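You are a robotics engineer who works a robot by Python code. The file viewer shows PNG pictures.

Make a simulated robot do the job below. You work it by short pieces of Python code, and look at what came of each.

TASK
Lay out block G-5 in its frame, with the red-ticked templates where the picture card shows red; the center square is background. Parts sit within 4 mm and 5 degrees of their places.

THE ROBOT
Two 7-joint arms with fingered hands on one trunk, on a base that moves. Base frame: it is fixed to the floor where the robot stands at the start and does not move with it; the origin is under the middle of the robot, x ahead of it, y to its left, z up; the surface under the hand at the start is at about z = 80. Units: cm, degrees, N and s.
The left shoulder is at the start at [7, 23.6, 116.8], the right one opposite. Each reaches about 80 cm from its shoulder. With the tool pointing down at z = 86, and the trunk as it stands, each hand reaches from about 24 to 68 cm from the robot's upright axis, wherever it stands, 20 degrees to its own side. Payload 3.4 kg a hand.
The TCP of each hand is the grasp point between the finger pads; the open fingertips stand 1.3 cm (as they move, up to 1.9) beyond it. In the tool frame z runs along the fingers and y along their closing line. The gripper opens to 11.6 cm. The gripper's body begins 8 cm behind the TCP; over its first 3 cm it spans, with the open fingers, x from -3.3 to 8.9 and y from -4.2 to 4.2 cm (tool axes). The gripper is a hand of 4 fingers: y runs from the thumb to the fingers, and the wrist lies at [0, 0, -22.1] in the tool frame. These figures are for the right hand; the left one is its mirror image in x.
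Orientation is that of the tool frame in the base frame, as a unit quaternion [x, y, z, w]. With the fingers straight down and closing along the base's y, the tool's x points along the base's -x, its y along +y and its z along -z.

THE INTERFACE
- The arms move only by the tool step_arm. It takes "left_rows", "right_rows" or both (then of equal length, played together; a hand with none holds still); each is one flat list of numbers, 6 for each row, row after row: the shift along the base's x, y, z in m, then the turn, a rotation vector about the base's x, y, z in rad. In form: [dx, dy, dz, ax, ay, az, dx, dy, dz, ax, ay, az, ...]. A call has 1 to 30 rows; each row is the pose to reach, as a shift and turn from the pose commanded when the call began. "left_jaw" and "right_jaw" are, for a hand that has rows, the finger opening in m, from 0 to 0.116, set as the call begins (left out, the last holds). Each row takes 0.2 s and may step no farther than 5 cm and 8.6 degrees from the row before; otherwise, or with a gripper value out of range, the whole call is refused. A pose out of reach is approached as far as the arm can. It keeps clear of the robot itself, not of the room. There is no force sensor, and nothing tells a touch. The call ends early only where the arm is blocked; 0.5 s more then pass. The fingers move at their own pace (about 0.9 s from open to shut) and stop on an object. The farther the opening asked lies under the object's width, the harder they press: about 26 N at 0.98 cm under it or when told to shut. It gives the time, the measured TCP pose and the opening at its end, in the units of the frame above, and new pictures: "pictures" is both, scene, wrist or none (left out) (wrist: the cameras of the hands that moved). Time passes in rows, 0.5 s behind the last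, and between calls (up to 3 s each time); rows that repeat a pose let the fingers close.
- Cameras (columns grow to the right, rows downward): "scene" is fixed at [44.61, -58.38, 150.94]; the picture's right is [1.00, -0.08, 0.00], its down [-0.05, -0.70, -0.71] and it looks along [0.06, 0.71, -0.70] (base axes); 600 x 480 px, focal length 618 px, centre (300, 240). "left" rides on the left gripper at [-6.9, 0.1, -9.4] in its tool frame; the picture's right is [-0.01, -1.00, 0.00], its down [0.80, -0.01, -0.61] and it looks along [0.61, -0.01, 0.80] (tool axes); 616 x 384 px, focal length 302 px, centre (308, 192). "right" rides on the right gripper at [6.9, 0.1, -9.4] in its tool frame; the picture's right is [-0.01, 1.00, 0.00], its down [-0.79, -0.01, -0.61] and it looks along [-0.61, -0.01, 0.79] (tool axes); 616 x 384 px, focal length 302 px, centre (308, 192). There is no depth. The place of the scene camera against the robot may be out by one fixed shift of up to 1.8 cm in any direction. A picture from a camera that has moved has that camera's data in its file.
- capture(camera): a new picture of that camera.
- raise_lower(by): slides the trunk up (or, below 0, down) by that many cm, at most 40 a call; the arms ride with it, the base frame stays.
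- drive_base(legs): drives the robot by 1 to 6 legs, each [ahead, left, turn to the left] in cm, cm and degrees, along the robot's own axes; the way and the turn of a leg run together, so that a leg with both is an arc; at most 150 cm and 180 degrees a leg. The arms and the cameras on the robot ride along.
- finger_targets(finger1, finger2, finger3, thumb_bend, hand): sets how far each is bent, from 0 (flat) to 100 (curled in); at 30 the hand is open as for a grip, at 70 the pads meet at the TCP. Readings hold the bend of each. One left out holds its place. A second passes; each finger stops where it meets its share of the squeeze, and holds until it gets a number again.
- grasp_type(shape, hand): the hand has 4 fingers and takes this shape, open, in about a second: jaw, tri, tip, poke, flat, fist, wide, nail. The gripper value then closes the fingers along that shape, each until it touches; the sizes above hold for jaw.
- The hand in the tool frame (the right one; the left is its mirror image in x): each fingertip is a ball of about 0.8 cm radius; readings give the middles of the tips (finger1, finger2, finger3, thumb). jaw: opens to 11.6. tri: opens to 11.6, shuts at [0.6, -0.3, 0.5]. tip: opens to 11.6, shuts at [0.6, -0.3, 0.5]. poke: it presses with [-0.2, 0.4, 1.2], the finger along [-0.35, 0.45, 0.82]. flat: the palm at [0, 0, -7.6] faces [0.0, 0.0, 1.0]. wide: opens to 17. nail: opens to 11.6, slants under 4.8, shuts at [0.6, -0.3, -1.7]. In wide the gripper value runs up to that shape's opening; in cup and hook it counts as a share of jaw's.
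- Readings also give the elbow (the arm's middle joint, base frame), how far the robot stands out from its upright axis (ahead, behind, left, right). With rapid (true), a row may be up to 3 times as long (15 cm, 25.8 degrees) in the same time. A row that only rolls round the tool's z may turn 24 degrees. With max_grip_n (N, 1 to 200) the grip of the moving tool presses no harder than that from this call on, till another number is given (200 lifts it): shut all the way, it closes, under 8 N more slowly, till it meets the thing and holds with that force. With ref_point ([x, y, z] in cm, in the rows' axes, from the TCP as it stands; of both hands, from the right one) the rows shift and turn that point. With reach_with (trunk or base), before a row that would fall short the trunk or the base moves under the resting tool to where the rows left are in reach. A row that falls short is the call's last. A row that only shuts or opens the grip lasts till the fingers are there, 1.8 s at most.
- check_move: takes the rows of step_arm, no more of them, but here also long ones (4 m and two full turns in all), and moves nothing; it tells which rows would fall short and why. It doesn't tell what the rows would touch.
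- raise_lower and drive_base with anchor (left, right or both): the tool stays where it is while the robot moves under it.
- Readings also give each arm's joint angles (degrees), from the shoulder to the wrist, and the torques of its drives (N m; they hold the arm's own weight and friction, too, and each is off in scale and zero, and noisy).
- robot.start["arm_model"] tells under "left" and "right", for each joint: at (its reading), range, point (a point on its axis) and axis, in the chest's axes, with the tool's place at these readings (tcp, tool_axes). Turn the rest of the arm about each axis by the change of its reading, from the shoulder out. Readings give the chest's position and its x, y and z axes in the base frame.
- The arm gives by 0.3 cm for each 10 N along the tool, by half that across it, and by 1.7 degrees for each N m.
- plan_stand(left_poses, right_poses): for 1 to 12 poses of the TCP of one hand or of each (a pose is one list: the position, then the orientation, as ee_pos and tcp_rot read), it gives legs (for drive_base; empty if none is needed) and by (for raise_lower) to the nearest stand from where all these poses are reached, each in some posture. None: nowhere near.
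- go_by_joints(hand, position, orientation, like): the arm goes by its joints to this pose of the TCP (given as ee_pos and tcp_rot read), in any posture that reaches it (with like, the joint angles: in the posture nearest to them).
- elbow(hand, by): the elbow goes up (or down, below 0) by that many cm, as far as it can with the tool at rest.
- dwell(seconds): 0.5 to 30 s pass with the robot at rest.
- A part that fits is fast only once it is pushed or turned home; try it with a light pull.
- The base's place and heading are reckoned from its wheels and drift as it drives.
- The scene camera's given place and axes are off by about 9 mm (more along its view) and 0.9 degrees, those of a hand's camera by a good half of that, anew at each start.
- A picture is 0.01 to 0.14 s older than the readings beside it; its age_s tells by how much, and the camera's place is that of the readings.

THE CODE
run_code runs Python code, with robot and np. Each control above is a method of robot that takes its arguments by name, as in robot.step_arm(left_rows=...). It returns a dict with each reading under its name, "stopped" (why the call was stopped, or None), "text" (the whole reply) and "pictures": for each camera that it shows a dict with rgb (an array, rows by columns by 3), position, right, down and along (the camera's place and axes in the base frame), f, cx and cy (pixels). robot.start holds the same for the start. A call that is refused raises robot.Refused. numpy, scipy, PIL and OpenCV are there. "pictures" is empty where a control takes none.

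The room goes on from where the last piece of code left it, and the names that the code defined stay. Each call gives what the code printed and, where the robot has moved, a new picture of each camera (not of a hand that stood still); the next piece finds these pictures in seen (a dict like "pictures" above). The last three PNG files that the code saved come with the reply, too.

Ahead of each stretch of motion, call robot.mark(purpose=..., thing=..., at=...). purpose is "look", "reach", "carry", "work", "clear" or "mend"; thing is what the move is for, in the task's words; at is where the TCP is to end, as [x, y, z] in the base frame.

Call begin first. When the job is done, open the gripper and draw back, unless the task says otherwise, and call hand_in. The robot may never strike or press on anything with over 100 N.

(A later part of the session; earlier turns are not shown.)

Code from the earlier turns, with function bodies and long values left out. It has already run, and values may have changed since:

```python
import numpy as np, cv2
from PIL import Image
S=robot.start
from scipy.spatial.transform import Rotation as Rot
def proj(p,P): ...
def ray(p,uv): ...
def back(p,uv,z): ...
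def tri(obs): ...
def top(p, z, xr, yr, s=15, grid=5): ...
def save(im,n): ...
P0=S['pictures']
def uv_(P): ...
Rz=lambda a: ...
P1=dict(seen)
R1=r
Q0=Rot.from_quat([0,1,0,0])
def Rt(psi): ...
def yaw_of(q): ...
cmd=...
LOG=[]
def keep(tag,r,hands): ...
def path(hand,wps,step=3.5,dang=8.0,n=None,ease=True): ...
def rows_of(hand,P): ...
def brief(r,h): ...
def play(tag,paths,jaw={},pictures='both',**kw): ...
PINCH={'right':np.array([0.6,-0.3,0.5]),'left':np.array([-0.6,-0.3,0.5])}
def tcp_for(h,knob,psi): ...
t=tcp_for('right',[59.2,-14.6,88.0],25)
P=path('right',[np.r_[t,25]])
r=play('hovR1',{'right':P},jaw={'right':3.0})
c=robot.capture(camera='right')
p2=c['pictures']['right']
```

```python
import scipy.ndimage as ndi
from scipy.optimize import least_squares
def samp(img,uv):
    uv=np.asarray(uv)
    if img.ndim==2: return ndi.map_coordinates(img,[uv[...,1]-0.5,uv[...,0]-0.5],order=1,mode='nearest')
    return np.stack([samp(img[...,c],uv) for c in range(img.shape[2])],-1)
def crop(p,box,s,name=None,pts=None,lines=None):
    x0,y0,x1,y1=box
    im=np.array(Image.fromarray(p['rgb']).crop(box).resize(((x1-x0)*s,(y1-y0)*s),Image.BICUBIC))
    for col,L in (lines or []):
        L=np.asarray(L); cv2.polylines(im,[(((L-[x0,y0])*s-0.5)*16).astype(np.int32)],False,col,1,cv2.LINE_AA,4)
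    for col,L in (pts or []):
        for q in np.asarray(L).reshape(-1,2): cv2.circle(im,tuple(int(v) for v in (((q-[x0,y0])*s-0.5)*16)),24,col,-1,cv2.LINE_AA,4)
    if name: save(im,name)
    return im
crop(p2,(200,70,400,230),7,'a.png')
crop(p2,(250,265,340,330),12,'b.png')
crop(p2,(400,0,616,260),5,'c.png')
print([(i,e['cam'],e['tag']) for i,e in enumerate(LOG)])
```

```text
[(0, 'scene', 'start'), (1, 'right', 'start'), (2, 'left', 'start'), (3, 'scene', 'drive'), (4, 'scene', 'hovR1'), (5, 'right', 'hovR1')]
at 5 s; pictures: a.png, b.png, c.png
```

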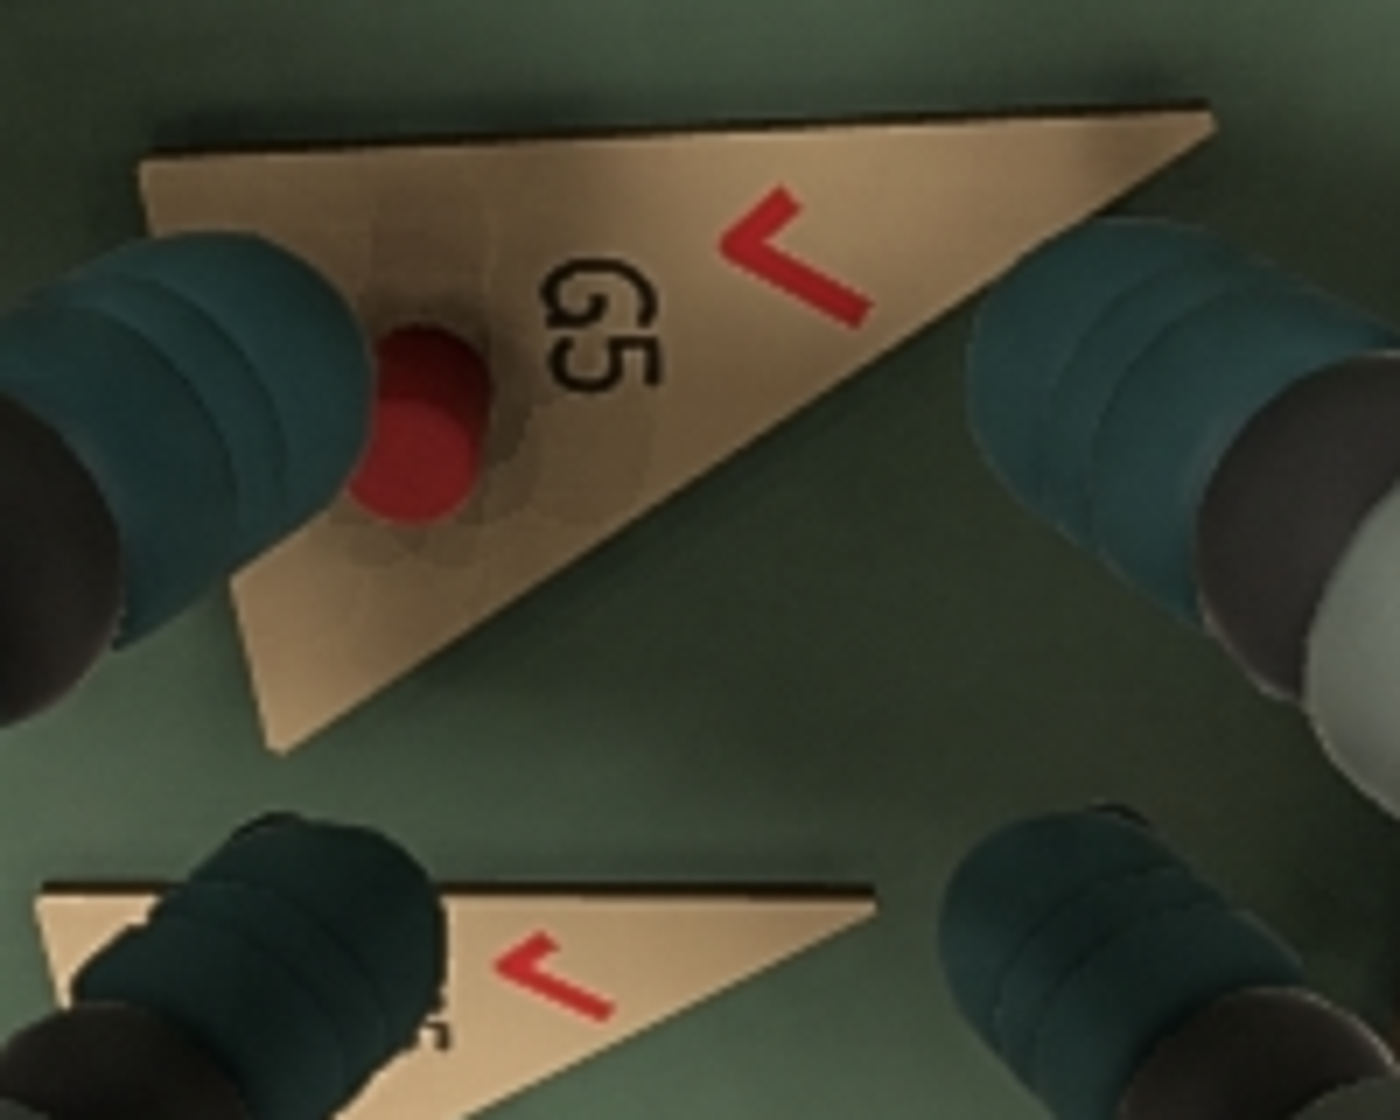

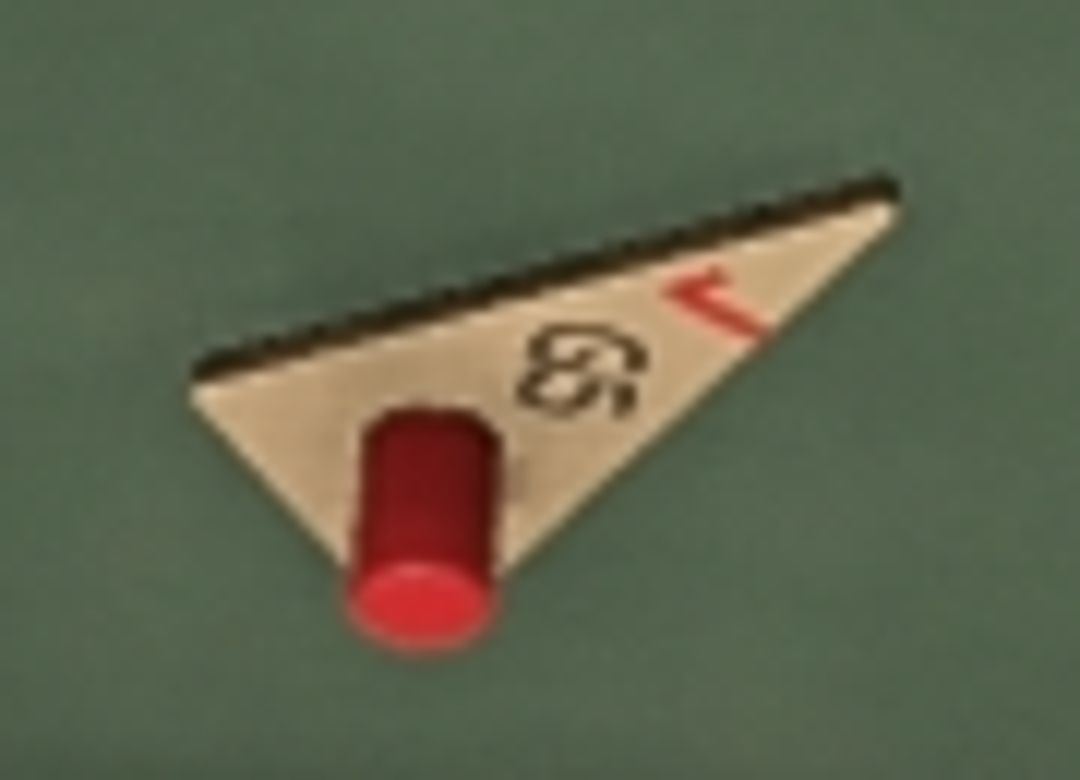

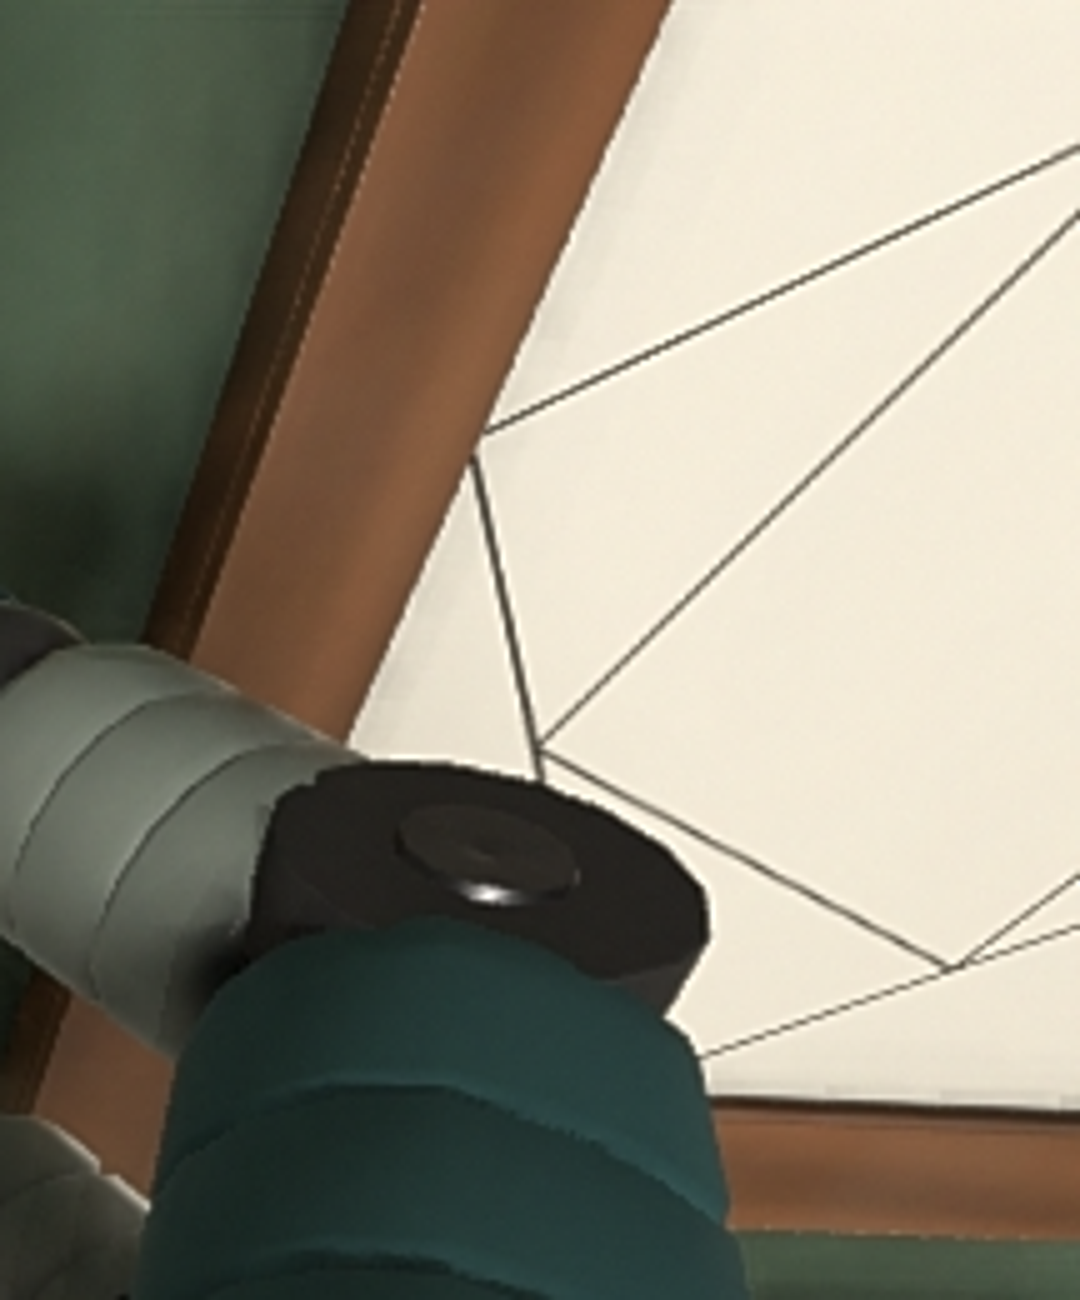

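```python
for k in ('right','left'):
    e=dict(P1[k]); e.update(cam=k,tag='drive',ee=np.array(R1[k+'_ee_pos']),q=np.array(R1[k+'_tcp_rot']),tips=np.array(R1[k+'_fingertips'])); LOG.append(e)
for i,k in ((1,'right'),(2,'left')):
    LOG[i].update(ee=np.array(S[k+'_ee_pos']),q=np.array(S[k+'_tcp_rot']),tips=np.array(S[k+'_fingertips']))
def camR(p):
    M=np.stack([p['right'],p['down'],p['along']],1); u,_,vt=np.linalg.svd(M); return u@vt
for e in LOG:
    if e['cam']!='scene':
        Rq=Rot.from_quat(e['q']).as_matrix()
        print(e['cam'],e['tag'],(Rq.T@(e['position']-e['ee'])).round(3),Rot.from_matrix(Rq.T@camR(e)).as_rotvec(degrees=True).round(2))
# parameters
X={}; PRI={}
def addp(n,v,s): X[n]=np.atleast_1d(np.array(v,float)); PRI[n]=(X[n].copy(),np.atleast_1d(np.array(s,float))*np.ones(len(X[n])))
for k in ('right','left'): addp('cam_'+k,np.zeros(6),[.5,.5,.5,.4,.4,.4])
addp('cam_scene',np.zeros(6),[1,1,1,1.5,1.5,1.5])
addp('startshift',np.zeros(3),[.6,.6,.8])
addp('frame',[52.6,2.4,-69.5],5); addp('zp',80.7,2); addp('S',[15.2,0.6,0.6],[1,.05,.05]); addp('rim',[0.6,7.7,10.2],1)
addp('zt',80.4,2); addp('big',[8.9,5.9],1); addp('small',[6.3,4.2],1); addp('sq',7.7,1)
def R2(a): a=np.radians(a); return np.array([[np.cos(a),-np.sin(a)],[np.sin(a),np.cos(a)]])
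def local(kind,X):
    if kind=='sq': h=X['sq'][0]/2; return np.array([(-h,h),(h,h),(h,-h),(-h,-h)])
    a,b=X[kind]; return np.array([(-a/3,b/3),(2*a/3,b/3),(-a/3,-2*b/3)])
def place(L,pose,z): Q=L@R2(pose[2]).T+pose[:2]; return np.c_[Q,np.full(len(Q),z)]
def fverts(X):
    s,t,t2=X['S']; h=s/2
    C=np.array([(-h,h),(h,h),(h,-h),(-h,-h)]); M=C+t*(np.roll(C,-1,0)-C); I=M+t2*(np.roll(M,-1,0)-M); return C,M,I
KIND={}
def addpiece(n,kind,ra,tip,sh):
    ra,tip,sh=map(np.array,(ra,tip,sh)); KIND[n]=kind
    c=(ra+tip+sh)/3 if kind!='sq' else (tip+sh)/2
    addp(n,[*c,np.degrees(np.arctan2(*(tip-ra)[::-1]))],[5,5,30])
def cam(i,X):
    e=LOG[i]
    if '_R' not in e: e['_R']=camR(e)
    R=e['_R']; t=e['position']; c=X['cam_'+e['cam']]
    t=t+R@c[3:]; R=R@Rot.from_rotvec(c[:3],degrees=True).as_matrix()
    if e['cam']!='scene':
        n=X.get('v%d'%i)
        if n is not None:
            Rn=Rot.from_rotvec(n[:3],degrees=True).as_matrix(); t=e['ee']+Rn@(t-e['ee'])+n[3:]; R=Rn@R
        if e['tag']=='start':
            s=X['startshift']; Rs=Rz(s[2]).as_matrix(); o=np.array([50,0,0]); t=Rs@(t-o)+o+[s[0],s[1],0]; R=Rs@R
    return dict(position=t,right=R[:,0],down=R[:,1],along=R[:,2],f=e['f'],cx=e['cx'],cy=e['cy'],rgb=e['rgb'])
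def segs(obj,X):
    if obj=='lines':
        C,M,I=fverts(X); M=place(M,X['frame'],X['zp'][0]); I=place(I,X['frame'],X['zp'][0])
        return np.array([(M[k],M[(k+1)%4]) for k in range(4)]+[(I[k],I[(k+1)%4]) for k in range(4)])
    if obj in('rimin','rimout','rimfoot'):
        h=X['rim'][2 if obj=='rimout' else 1]; Vv=place(np.array([(-h,h),(h,h),(h,-h),(-h,-h)]),X['frame'],X['zp'][0]+(0 if obj=='rimfoot' else X['rim'][0]))
    else:
        z=X['zt'][0] if not obj.endswith('_in') else X['zin'][0]
        Vv=place(local(KIND[obj],X),X[obj],z)
    return np.array([(Vv[k],Vv[(k+1)%len(Vv)]) for k in range(len(Vv))])
def pdist(c,sg,idx,uv):
    A=sg[idx,0]-c['position']; B=sg[idx,1]-c['position']; n=np.cross(A,B)
    a=n@c['right'];b=n@c['down'];cc=n@c['along']
    return (a*(uv[:,0]-c['cx'])+b*(uv[:,1]-c['cy'])+cc*c['f'])/np.hypot(a,b)
PTS=[]; EDG={}; BALL={}
def solve(free,quiet=False,views=None):
    sizes=[len(X[n]) for n in free]; x0=np.concatenate([X[n] for n in free])
    def unpack(x):
        Y=dict(X);o=0
        for n,s in zip(free,sizes): Y[n]=x[o:o+s];o+=s
        return Y
    def parts(Y):
        cs={}; out={}
        def C(i):
            if i not in cs: cs[i]=cam(i,Y)
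            return cs[i]
        sgs={}
        def G(o):
            if o not in sgs: sgs[o]=segs(o,Y)
            return sgs[o]
        for j,(i,o,k,uv) in enumerate(PTS):
            if views is None or i in views: out[('pt',i,o,k)]=(proj(C(i),G(o)[k,0])-uv)/1.5
        for (i,o),(idx,uv) in EDG.items():
            if (views is None or i in views) and len(idx): 
                d=pdist(C(i),G(o),idx,uv); d=d/np.sqrt(np.sqrt(1+(d/0.5)**2)); out[(i,o)]=d/0.6
        for i,(cen,uv) in BALL.items():
            if views is None or i in views:
                e=LOG[i]; c=cam(i,{**Y,'v%d'%i:None,'startshift':np.zeros(3)}); W=e['ee']+Rot.from_quat(e['q']).apply(cen)-c['position']
                rr=ray(c,uv); rr/=np.linalg.norm(rr,axis=1)[:,None]
                d=(np.linalg.norm(np.cross(W,rr),axis=1)-Y['ballr'][0])/np.linalg.norm(W,axis=1)*c['f']
                out[(i,'ball')]=d/2.0
        return out
    def f(x):
        Y=unpack(x); return np.concatenate(list(parts(Y).values())+[(Y[n]-PRI[n][0])/PRI[n][1] for n in free])
    res=least_squares(f,x0,method='lm' if len(f(x0))>=len(x0) else 'trf',max_nfev=30*(len(x0)+1))
    Y=unpack(res.x); X.update({n:Y[n].copy() for n in free})
    cov=np.linalg.pinv(res.jac.T@res.jac); sd=np.sqrt(np.diag(cov)); o=0; SD={}
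    for n,s in zip(free,sizes): SD[n]=sd[o:o+s]; o+=s
    if not quiet:
        for n in free: print(n,X[n].round(3),'+-',SD[n].round(2))
        print({k:(len(v),round(float(np.sqrt(np.mean(v**2)))*(0.6 if k[1]!='ball' else 2),2)) for k,v in parts(X).items() if k[0]!='pt'})
    return res
def tv(i,z,x1,y1,s,q): # top-view click -> pixel
    return proj(LOG[i],np.array([x1-q[1]/s,y1-q[0]/s,z]))
addpiece('bR1old','big',(58.2,-17.5),(54.3,-9.6),(63.5,-15))
addpiece('bR1','big',(61,-19.1),(57,-11.1),(66.3,-16.3))
addpiece('bR2','big',(69,-18.3),(65.4,-10.2),(74.4,-15.9))
addpiece('sR1','small',(79.1,-9.9),(74.3,-5.7),(81.9,-6.8))
addpiece('sC1','small',(48.5,-18.1),(50.7,-12.3),(52.4,-19.5))
addpiece('bC1','big',(49.9,14.4),(41.3,14.2),(49.4,20.4))
addpiece('bC2','big',(60.8,19.6),(52.4,18.2),(59.8,25.5))
addpiece('sq1','sq',(59.5,32.5),(66.6,35.5),(62.5,25.4))
addpiece('sR2','small',(48.6,30.6),(52.4,25.5),(45.3,27.8))
addpiece('sC2','small',(40.6,22.8),(36.6,27.8),(44,25.3))
def clicks(i,o,qs,conv):
    for k,q in enumerate(qs):
        if q is not None: PTS.append((i,o,k,conv(q)))
c3=lambda q:np.array(q)/3
clicks(0,'bR1old',[(1150,1203),(1040,1057),(1256,1143)],c3); clicks(0,'bR2',[(1394,1200),(1271,1052),(1497,1144)],c3)
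clicks(0,'sC1',[(931,1234),(967,1112),(1026,1256)],c3); clicks(0,'sR1',[(1557,1031),(1434,966),(1591,975)],c3)
clicks(0,'bC2',[(1086,632),(941,659),(1054,569)],c3); clicks(0,'sq1',[(1032,495),(1137,461),None,(1099,567)],c3)
clicks(0,'lines',[(1119,829),(1023,976),(829,890),(937,755),(1061,919),(902,922),(895,806),(1046,799)],c3)
clicks(1,'bR1old',[(817,530),(996,454),(879,619)],c3); clicks(1,'bR2',[(819,698),(975,646),(870,766)],c3)
clicks(1,'sC1',[(776,323),(929,376),(751,418)],c3); clicks(1,'sR1',[(972,818),(1050,764),(1024,847)],c3)
clicks(1,'bC1',[(1610,350),(1709,100),(1768,337)],c3)
clicks(1,'lines',[(1275,576),(1093,458),(1296,233),None,(1169,508),(1206,331),None,(1352,508)],c3)
t6=lambda q:tv(6,80.5,90,42,20,q); t7=lambda q:tv(7,80.5,90,42,20,q); t3=lambda q:tv(3,80.5,90,42,20,q)
clicks(6,'bR1old',[(1192,636),(1031,714),(1139,529)],t6); clicks(6,'bR2',[(1207,420),(1043,493),(1158,311)],t6); clicks(6,'sR1',[(1040,218),(954,313),(976,162)],t6)
clicks(6,'bC1',[(549,803),None,(430,815)],t6); clicks(6,'bC2',[None,(475,753),(326,604)],t6)
clicks(6,'lines',[(765,588),(950,718),None,(632,774),(876,667),None,(707,827),(712,662)],t6)
clicks(7,'lines',[None,None,(824,895),None,None,(876,822),(711,817),None],t7); clicks(7,'sC2',[(383,988),(283,1068),None],t7); clicks(7,'bC1',[None,(547,973),None],t7)
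clicks(3,'sC2',[(408,979),(306,1056),(354,915)],t3); clicks(3,'sR2',[None,(339,745),(299,886)],t3); clicks(3,'bC1',[(555,790),(568,964),(438,801)],t3)
clicks(5,'bR1',[(659,280),(1124,264),(718,533)],c3); clicks(5,'bR2',[(614,595),(978,597),None],c3); clicks(5,'sR1',[(797,891),(975,848),None],c3)
clicks(5,'lines',[None,(1484,266),None,None,(1523,450),None,None,(1771,581)],c3)
for i in (1,5,6,7): addp('v%d'%i,np.zeros(6),[.1,.1,.1,.06,.06,.06])
PIECES=['bR1old','bR1','bR2','sR1','sC1','bC1','bC2','sq1','sR2','sC2']
FREE=['cam_right','cam_left','cam_scene','startshift','frame','zp','S','zt','big','small','sq']+PIECES+['v1','v5','v6','v7']
res=solve(FREE); print(np.sqrt(np.mean(res.fun**2)))
```

```text
right start [ 6.999  0.19  -9.626] [-29.24 -29.53  86.98]
left start [-7.09   0.061 -9.29 ] [-29.27  29.42 -87.03]
right hovR1 [ 6.864  0.174 -9.597] [-29.18 -29.49  86.94]
right drive [ 6.865  0.078 -9.548] [-29.12 -29.37  87.1 ]
left drive [-7.035  0.072 -9.596] [-29.17  29.37 -87.05]
cam_right [-0.354  0.205  0.208  0.316  0.041  0.229] +- [0.24 0.3  0.3  0.31 0.32 0.32]
cam_left [-0.134  0.182  0.061  0.235  0.118  0.085] +- [0.44 0.41 0.39 0.33 0.32 0.33]
cam_scene [ 0.118  0.037 -0.062 -0.495 -0.432 -1.381] +- [0.39 0.42 0.36 0.72 0.72 0.62]
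startshift [ 0.14  -0.063  0.041] +- [0.18 0.18 0.25]
frame [ 52.828   2.48  -69.125] +- [0.31 0.31 3.65]
zp [81.818] +- [0.36]
S [15.169  0.595  0.604] +- [0.22 0.03 0.01]
zt [80.851] +- [0.39]
big [8.804 5.889] +- [0.09 0.09]
small [6.283 4.199] +- [0.11 0.13]
sq [7.86] +- [0.32]
bR1old [ 58.807 -13.406 115.841] +- [0.32 0.32 0.79]
bR1 [ 61.374 -15.034 116.622] +- [0.32 0.32 0.74]
bR2 [ 69.56  -14.147 113.919] +- [0.34 0.33 0.79]
sR1 [ 78.384  -6.954 137.824] +- [0.39 0.35 1.35]
sC1 [ 50.749 -16.192  69.761] +- [0.32 0.32 1.42]
bC1 [  46.986   16.668 -175.226] +- [0.33 0.35 0.82]
bC2 [  57.928   21.664 -168.63 ] +- [0.36 0.4  1.13]
sq1 [64.858 31.259 23.363] +- [0.43 0.54 1.95]
sR2 [ 48.687  28.125 -49.856] +- [0.43 0.51 4.47]
sC2 [ 40.322  24.949 128.543] +- [0.37 0.38 1.63]
v1 [-0.003  0.002 -0.     0.001 -0.001 -0.   ] +- [0.1  0.1  0.1  0.06 0.06 0.06]
v5 [-0.001  0.005  0.003 -0.01  -0.01  -0.006] +- [0.1  0.1  0.1  0.06 0.06 0.06]
v6 [ 0.016 -0.015 -0.006  0.011  0.017  0.002] +- [0.09 0.09 0.09 0.05 0.06 0.06]
v7 [-0.006  0.002  0.001 -0.001 -0.006  0.   ] +- [0.1  0.1  0.1  0.06 0.06 0.06]
{}
0.20948989960913444
at 5 s; pictures: none, as the robot has not moved
```

```python
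def fingermask(i):
    e=LOG[i]
    if '_m' in e: return e['_m']
    e['_m']=np.zeros(e['rgb'].shape[:2],bool); return e['_m']
def measure(i,o,w=3.0,sp=3.0,which=None,c=None,sg=None,store=True,thr=None,margin=0.07):
    c=c or cam(i,X); sg=segs(o,X) if sg is None else sg; img=LOG[i]['rgb'].astype(float); Hh,Ww=img.shape[:2]
    idx=[];out=[]; ts=np.arange(-w-2,w+2.01,0.25)
    cen=sg[:,0].mean(0)
    for k,(A,B) in enumerate(sg):
        if which is not None and k not in which: continue
        if min((A-c['position'])@c['along'],(B-c['position'])@c['along'])<1: continue
        a,b=proj(c,A),proj(c,B); L=np.linalg.norm(b-a); n=int(min(L/sp,40))
        if n<2: continue
        s=np.linspace(margin,1-margin,n); q=proj(c,A+s[:,None]*(B-A))
        d=(b-a)/L; nr=np.array([-d[1],d[0]])
        if (proj(c,(A+B)/2+0.02*(cen-(A+B)/2))-proj(c,(A+B)/2))@nr>0: nr=-nr   # outward
        for qq in q:
            if not(3<qq[0]<Ww-3 and 3<qq[1]<Hh-3): continue
            if fingermask(i)[int(qq[1]),int(qq[0])]: continue
            pr=np.mean([samp(img,qq+ts[:,None]*nr+j*d) for j in(-1,0,1)],0)
            mid=slice(8,len(ts)-8)
            if o=='lines':
                g=pr.mean(1); resp=np.zeros(len(ts)); resp[mid]=np.minimum(g[:-16],g[16:])-g[mid]
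                j=np.argmax(resp)
                if resp[j]<(thr or 12) or j<=8 or j>=len(ts)-9: continue
                if min(pr[j-8].min(),pr[j+8].min())<90 or np.ptp(pr[j-8])>60 or np.ptp(pr[j+8])>60: continue
                ww=np.clip(resp[j]*0.8-(g[j-6:j+7]-g[j]),0,None); t=(ww*ts[j-6:j+7]).sum()/ww.sum()
            else:
                g=pr[:,0] if o not in('rimin','rimfoot') else pr[:,2]
                resp=np.zeros(len(ts)); resp[3:-3]=g[:-6]-g[6:]; resp[:8]=0; resp[-8:]=0
                j=np.argmax(resp)
                if resp[j]<(thr or 18) or j<=8 or j>=len(ts)-9: continue
                ins=pr[j-8]; ou=pr[j+8]
                if o in('rimin','rimfoot'):
                    if ins.min()<110 or not(ou[0]>ou[1]*1.12): continue
                else:
                    if not(ins[0]>ins[1]*1.03 and ins[1]>ins[2]*1.05 and ins[0]<1.6*ins[1] and ins[0]>60): continue
                    if ou[2]>ou[1]*0.9 and ou[1]>ou[0]*1.15: continue  # teal finger
                    if ou[0]>1.8*ou[1]+10: continue
                ww=np.clip(resp[j-5:j+6]-0.5*resp[j],0,None); t=(ww*ts[j-5:j+6]).sum()/ww.sum()
            idx.append(k); out.append(qq+t*nr)
    idx=np.array(idx,int); out=np.array(out).reshape(-1,2)
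    # drop stragglers per edge
    keepm=np.ones(len(idx),bool)
    if len(idx):
        dd=pdist(c,sg,idx,out)
        for k in set(idx):
            m=np.where(idx==k)[0]
            if len(m)<3: keepm[m]=False; continue
            s=out[m]@((proj(c,sg[k,1])-proj(c,sg[k,0]))); s=(s-s.mean())/(np.ptp(s)+1e-9)
            best=None
            for a_ in range(len(m)):
                for b_ in range(a_+1,len(m)):
                    if abs(s[a_]-s[b_])<0.15: continue
                    pred=dd[m][a_]+(dd[m][b_]-dd[m][a_])*(s-s[a_])/(s[b_]-s[a_]); inl=np.abs(pred-dd[m])<0.45
                    if best is None or inl.sum()>best.sum(): best=inl
            keepm[m]=best if best is not None and best.sum()>=3 else False
    idx,out=idx[keepm],out[keepm]
    if store: EDG[(i,o)]=(idx,out)
    return idx,out
def show(i,box=None,s=3,name='a.png',objs=None):
    c=cam(i,X); e=LOG[i]; box=box or (0,0,e['rgb'].shape[1],e['rgb'].shape[0])
    pts=[((0,255,255),uv) for (j,o),(idx,uv) in EDG.items() if j==i and len(uv)]
    if i in BALL: pts.append(((255,255,0),BALL[i][1]))
    lines=[((255,0,255),proj(c,sg)) for o in (objs or []) for sg in segs(o,X) if ((sg-c['position'])@c['along']).min()>1]
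    return crop(e,box,s,name,pts,lines)
VIS={0:['lines','bR1old','bR2','sR1','sC1','bC2','sq1'],1:['lines','bR1old','bR2','sR1','sC1','bC1'],4:['lines','bC1','bC2','sq1','sR2','sC2'],
     5:['lines','bR1','bR2','sR1'],6:['lines','bR1old','bR2','sR1','bC1','bC2'],7:['lines','sC2','bC1']}
for it in range(2):
    for i,os_ in VIS.items():
        for o in os_: measure(i,o,w=2.5 if i!=5 else 4)
    PT0=PTS[:] if it==0 else PT0; PTS[:]=[]
    solve(FREE,quiet=(it==0))
show(0,(200,120,560,460),4,'a.png'); show(6,(100,0,616,240),3,'b.png'); show(5,(180,0,616,340),4,'c.png')
```

```text
cam_right [-0.386  0.211  0.166  0.328 -0.007  0.217] +- [0.09 0.2  0.24 0.28 0.29 0.29]
cam_left [-0.213  0.112 -0.042  0.22   0.119  0.09 ] +- [0.4  0.29 0.28 0.29 0.3  0.29]
cam_scene [-0.118  0.035 -0.131 -0.55  -0.837 -1.55 ] +- [0.08 0.23 0.21 0.43 0.31 0.42]
startshift [ 0.117 -0.033  0.027] +- [0.14 0.15 0.13]
frame [ 52.793   2.543 -69.187] +- [0.28 0.28 3.64]
zp [81.706] +- [0.31]
S [15.27   0.598  0.6  ] +- [0.2  0.03 0.  ]
zt [80.812] +- [0.31]
big [9.054 6.04 ] +- [0.04 0.03]
small [6.52  4.334] +- [0.05 0.04]
sq [7.878] +- [0.05]
bR1old [ 58.79  -13.332 115.97 ] +- [0.29 0.28 0.33]
bR1 [ 61.313 -15.03  117.009] +- [0.29 0.29 0.32]
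bR2 [ 69.544 -14.086 113.96 ] +- [0.3  0.29 0.33]
sR1 [ 78.375  -6.884 138.348] +- [0.31 0.3  0.45]
sC1 [ 50.753 -16.122  69.856] +- [0.29 0.29 0.44]
bC1 [  46.89    16.716 -175.461] +- [0.3  0.29 0.34]
bC2 [  57.801   21.693 -168.879] +- [0.31 0.29 0.37]
sq1 [64.742 31.278 23.528] +- [0.33 0.31 0.54]
sR2 [ 48.569  28.241 -47.53 ] +- [0.33 0.3  1.19]
sC2 [ 40.183  25.097 128.968] +- [0.32 0.3  0.46]
v1 [ 0.003  0.017 -0.     0.001 -0.     0.011] +- [0.07 0.08 0.1  0.06 0.06 0.05]
v5 [-0.016 -0.016 -0.02  -0.017 -0.026  0.002] +- [0.07 0.07 0.07 0.05 0.05 0.06]
v6 [ 0.033 -0.015  0.018  0.019  0.032 -0.018] +- [0.07 0.08 0.07 0.05 0.05 0.04]
v7 [-0.003  0.006  0.002 -0.001 -0.006  0.   ] +- [0.1  0.1  0.1  0.06 0.06 0.06]
{(0, 'lines'): (137, 0.12), (0, 'bR1old'): (59, 0.07), (0, 'bR2'): (61, 0.07), (0, 'sR1'): (34, 0.07), (0, 'sC1'): (42, 0.07), (0, 'bC2'): (40, 0.06), (0, 'sq1'): (42, 0.07), (1, 'lines'): (154, 0.13), (1, 'bR1old'): (57, 0.05), (1, 'bR2'): (45, 0.05), (1, 'sR1'): (23, 0.08), (1, 'sC1'): (49, 0.05), (1, 'bC1'): (74, 0.05), (4, 'lines'): (115, 0.14), (4, 'bC1'): (45, 0.07), (4, 'bC2'): (40, 0.05), (4, 'sq1'): (43, 0.06), (4, 'sR2'): (23, 0.07), (4, 'sC2'): (26, 0.07), (5, 'lines'): (128, 0.09), (5, 'bR1'): (92, 0.08), (5, 'bR2'): (67, 0.11), (5, 'sR1'): (40, 0.09), (6, 'lines'): (178, 0.06), (6, 'bR1old'): (87, 0.06), (6, 'bR2'): (66, 0.06), (6, 'sR1'): (35, 0.06), (6, 'bC1'): (58, 0.06), (6, 'bC2'): (46, 0.07), (7, 'lines'): (77, 0.08), (7, 'sC2'): (46, 0.03)}
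at 5 s; pictures: a.png, b.png, c.png
```

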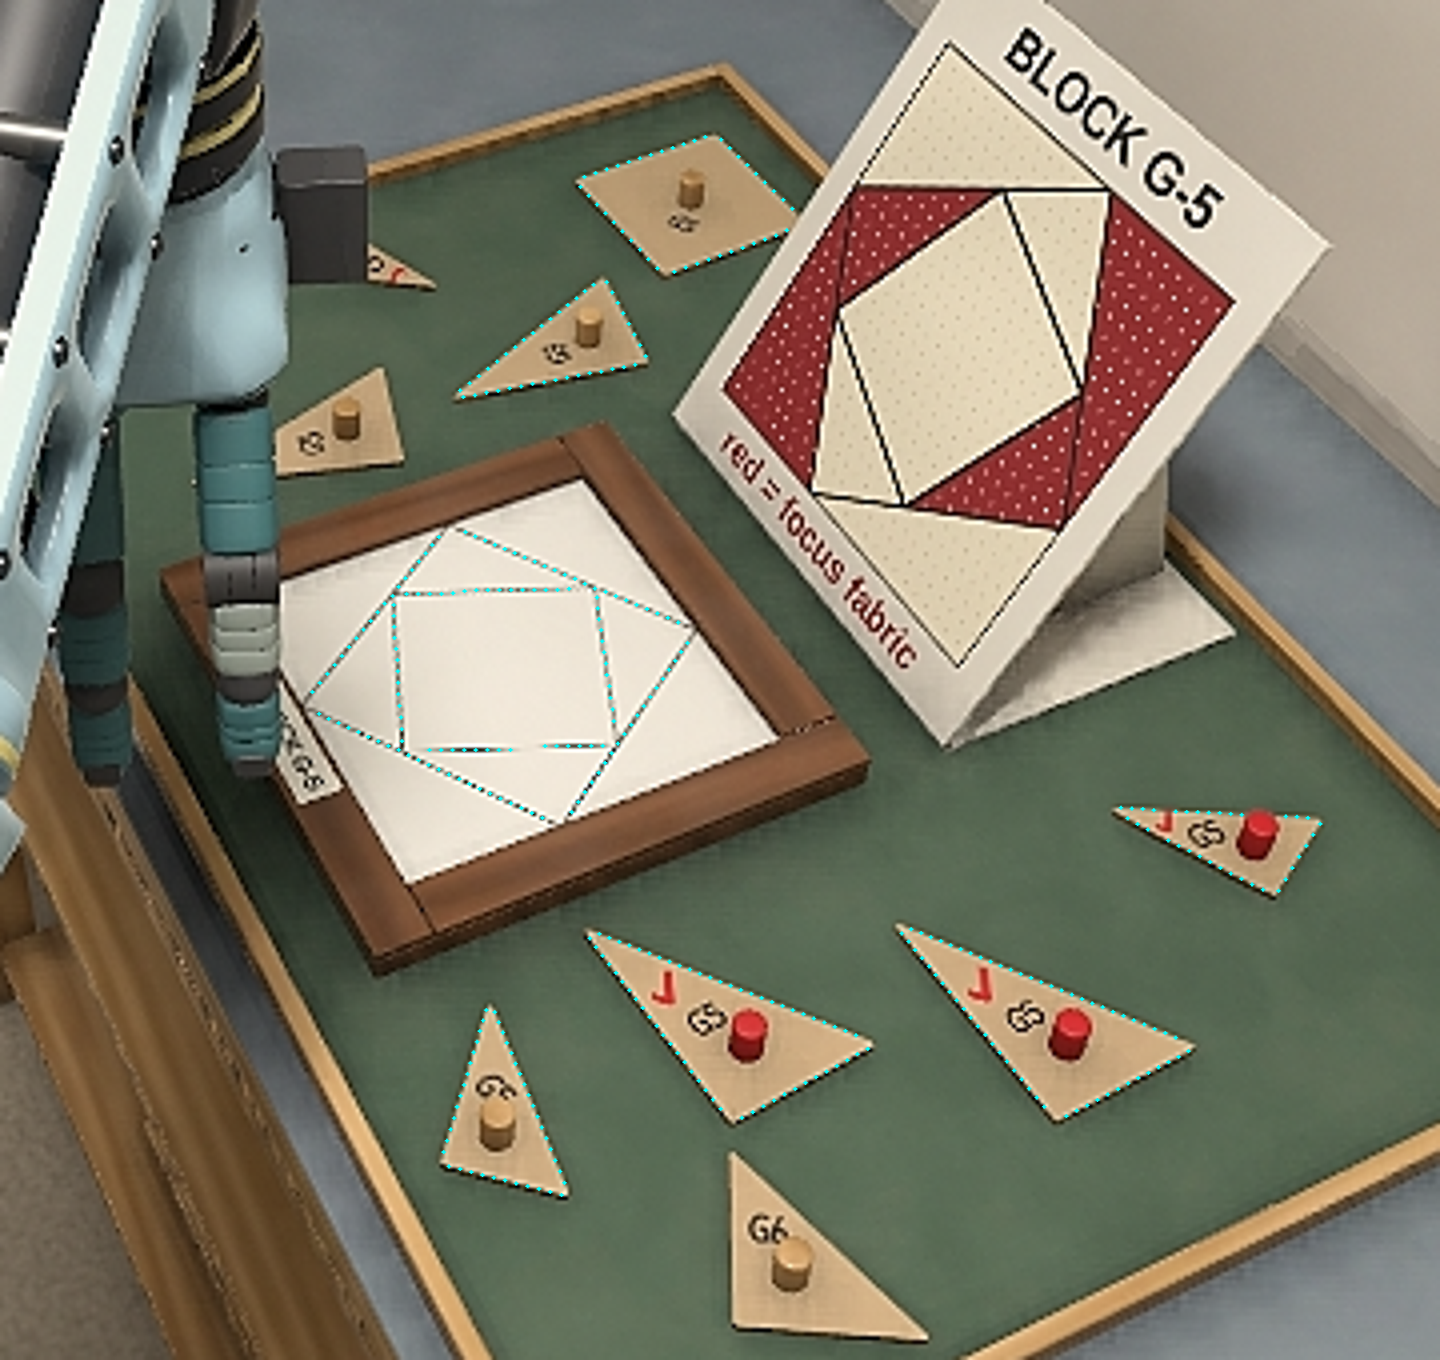

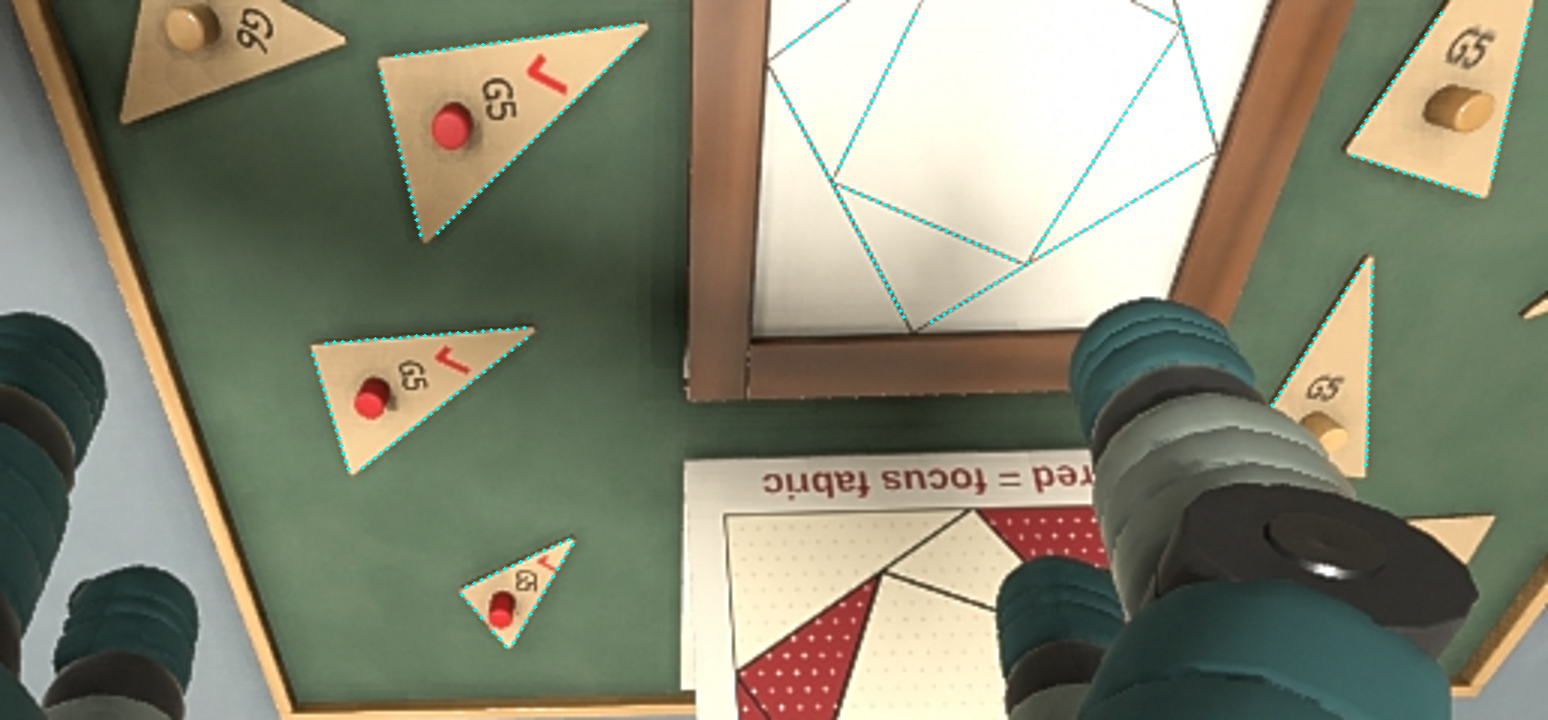

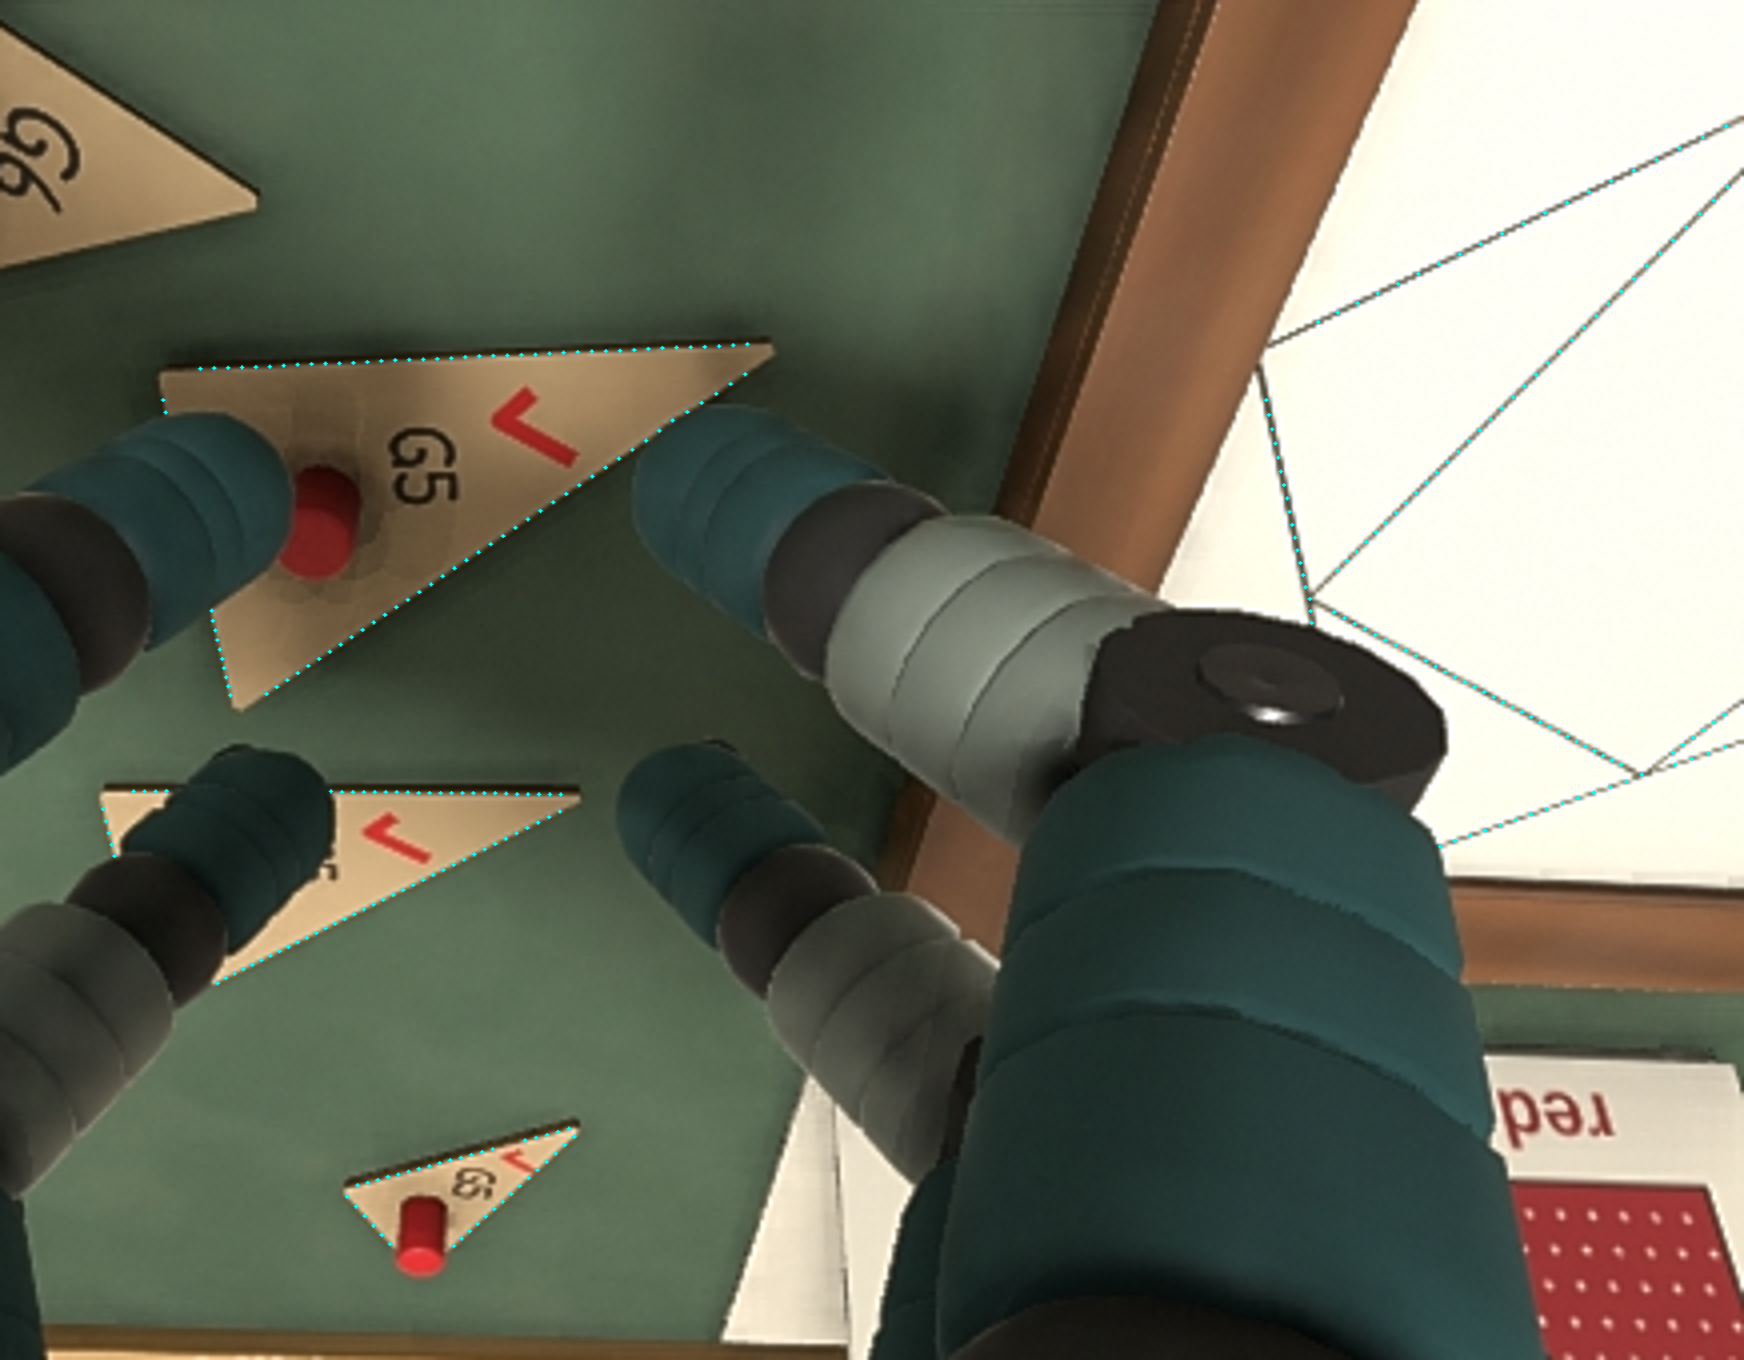

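```python
X['rim'][:]=[0.35,7.7,10.2]; X['S'][1:]=0.6; PRI['S']=(np.array([15.24,.6,.6]),np.array([1,.02,.02]))
solve(['frame','S','zp'],quiet=True)
def rim_measure(i,w=3):
    c=cam(i,X); f=X['frame']; cl=R2(-f[2])@(c['position'][:2]-f[:2]); h=X['rim'][1]
    outside=[cl[1]>h,cl[0]>h,cl[1]<-h,cl[0]<-h]
    measure(i,'rimin',w=w,which=[k for k in range(4) if outside[k]],thr=40)
    measure(i,'rimfoot',w=w,which=[k for k in range(4) if not outside[k]],thr=40)
for i in (0,1,5,6,7): rim_measure(i)
# fingertip silhouettes
def ball_measure(i,fingers=(0,1,2,3),w=4,off=(0,0)):
    e=LOG[i]; c=cam(i,{**X,'v%d'%i:None,'startshift':np.zeros(3)}); img=e['rgb'].astype(float); cen=[];out=[]
    sx=1 if e['cam']=='right' else -1
    ym=np.abs(e['tips'][:,1]).mean()
    for k in fingers:
        t=e['tips'][k]; t=np.array([1.9*np.sign(t[0]),t[1],0.5])
        W=e['ee']+Rot.from_quat(e['q']).apply(t); d=W-c['position']; D=np.linalg.norm(d); d/=D
        e1=c['right']-d*(d@c['right']); e1/=np.linalg.norm(e1); e2=np.cross(d,e1)
        q0=proj(c,W); left=q0[0]<300
        for a in np.radians(np.arange(-100,21,8)):
            dirv=(np.cos(a)*(1 if left else -1))*e1+np.sin(a)*e2
            rr=np.arange(0.62,1.05,0.005); uv=proj(c,W+rr[:,None]*dirv)+off
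            pr=samp(img,uv); g=np.linalg.norm(pr[8:]-pr[:-8],axis=1); j=np.argmax(g)
            if g[j]>10 and 2<j<len(g)-3: cen.append(t); out.append(uv[j+4])
    return np.array(cen),np.array(out)
addp('ballr',0.85,0.1)
BALL[5]=ball_measure(5)
FREE2=FREE+['rim','ballr']
solve(FREE2)
BALL[5]=ball_measure(5)
solve(FREE2,quiet=True)
show(5,(200,70,400,230),7,'a.png'); show(6,(300,0,560,150),6,'b.png')
print(X['cam_right'],X['ballr'],X['zt'],X['zp'],X['rim'],X['S'])
```

```text
cam_right [-0.336  0.242  0.116  0.294  0.187  0.156] +- [0.08 0.15 0.17 0.03 0.03 0.1 ]
cam_left [ 0.015 -0.01  -0.146  0.389  0.259  0.026] +- [0.34 0.21 0.22 0.19 0.23 0.17]
cam_scene [-0.103 -0.02  -0.16  -0.372 -0.925 -1.605] +- [0.08 0.17 0.16 0.23 0.15 0.28]
startshift [0.144 0.004 0.021] +- [0.11 0.1  0.13]
frame [ 52.881   2.552 -68.819] +- [0.08 0.08 0.23]
zp [81.857] +- [0.15]
S [15.247  0.6    0.6  ] +- [0.06 0.   0.  ]
zt [80.972] +- [0.15]
big [9.05  6.036] +- [0.04 0.03]
small [6.516 4.332] +- [0.05 0.04]
sq [7.875] +- [0.05]
bR1old [ 58.89  -13.318 116.02 ] +- [0.07 0.05 0.25]
bR1 [ 61.416 -15.013 117.073] +- [0.08 0.05 0.24]
bR2 [ 69.637 -14.062 114.011] +- [0.1  0.07 0.26]
sR1 [ 78.449  -6.858 138.39 ] +- [0.13 0.1  0.4 ]
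sC1 [ 50.862 -16.116  69.915] +- [0.07 0.06 0.39]
bC1 [  46.965   16.714 -175.438] +- [0.13 0.14 0.27]
bC2 [  57.868   21.692 -168.84 ] +- [0.15 0.16 0.31]
sq1 [64.796 31.281 23.577] +- [0.19 0.2  0.5 ]
sR2 [ 48.635  28.234 -47.493] +- [0.18 0.19 1.17]
sC2 [ 40.28   25.061 129.006] +- [0.16 0.18 0.42]
v1 [-0.018  0.041 -0.001  0.001  0.     0.025] +- [0.07 0.08 0.1  0.06 0.06 0.04]
v5 [-0.002 -0.032 -0.014 -0.02  -0.029 -0.006] +- [0.07 0.07 0.07 0.05 0.05 0.06]
v6 [ 0.044 -0.019  0.009  0.021  0.039 -0.027] +- [0.07 0.08 0.07 0.05 0.05 0.04]
v7 [ 0.009 -0.001  0.001 -0.002 -0.01   0.003] +- [0.1  0.1  0.1  0.06 0.06 0.06]
rim [ 0.145  7.627 10.2  ] +- [0.02 0.03 1.  ]
ballr [0.772] +- [0.02]
{(0, 'lines'): (137, 0.12), (0, 'bR1old'): (59, 0.07), (0, 'bR2'): (61, 0.07), (0, 'sR1'): (34, 0.08), (0, 'sC1'): (42, 0.07), (0, 'bC2'): (40, 0.06), (0, 'sq1'): (42, 0.07), (1, 'lines'): (154, 0.13), (1, 'bR1old'): (57, 0.05), (1, 'bR2'): (45, 0.05), (1, 'sR1'): (23, 0.09), (1, 'sC1'): (49, 0.04), (1, 'bC1'): (74, 0.05), (4, 'lines'): (115, 0.14), (4, 'bC1'): (45, 0.07), (4, 'bC2'): (40, 0.05), (4, 'sq1'): (43, 0.07), (4, 'sR2'): (23, 0.07), (4, 'sC2'): (26, 0.1), (5, 'lines'): (128, 0.1), (5, 'bR1'): (92, 0.08), (5, 'bR2'): (67, 0.11), (5, 'sR1'): (40, 0.09), (6, 'lines'): (178, 0.07), (6, 'bR1old'): (87, 0.06), (6, 'bR2'): (66, 0.06), (6, 'sR1'): (35, 0.06), (6, 'bC1'): (58, 0.06), (6, 'bC2'): (46, 0.07), (7, 'lines'): (77, 0.12), (7, 'sC2'): (46, 0.04), (0, 'rimin'): (41, 0.08), (0, 'rimfoot'): (55, 0.07), (1, 'rimin'): (22, 0.14), (1, 'rimfoot'): (71, 0.13), (5, 'rimin'): (22, 0.1), (5, 'rimfoot'): (16, 0.09), (6, 'rimin'): (28, 0.11), (6, 'rimfoot'): (50, 0.09), (7, 'rimfoot'): (42, 0.16), (5, 'ball'): (61, 1.11)}
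[-0.33755247  0.20975629  0.16408551  0.29183047  0.17803992  0.21429361] [0.77883502] [80.91966337] [81.80558573] [ 0.14445025  7.62687715 10.2       ] [15.24752638  0.60038836  0.59984761]
at 5 s; pictures: a.png, b.png
```

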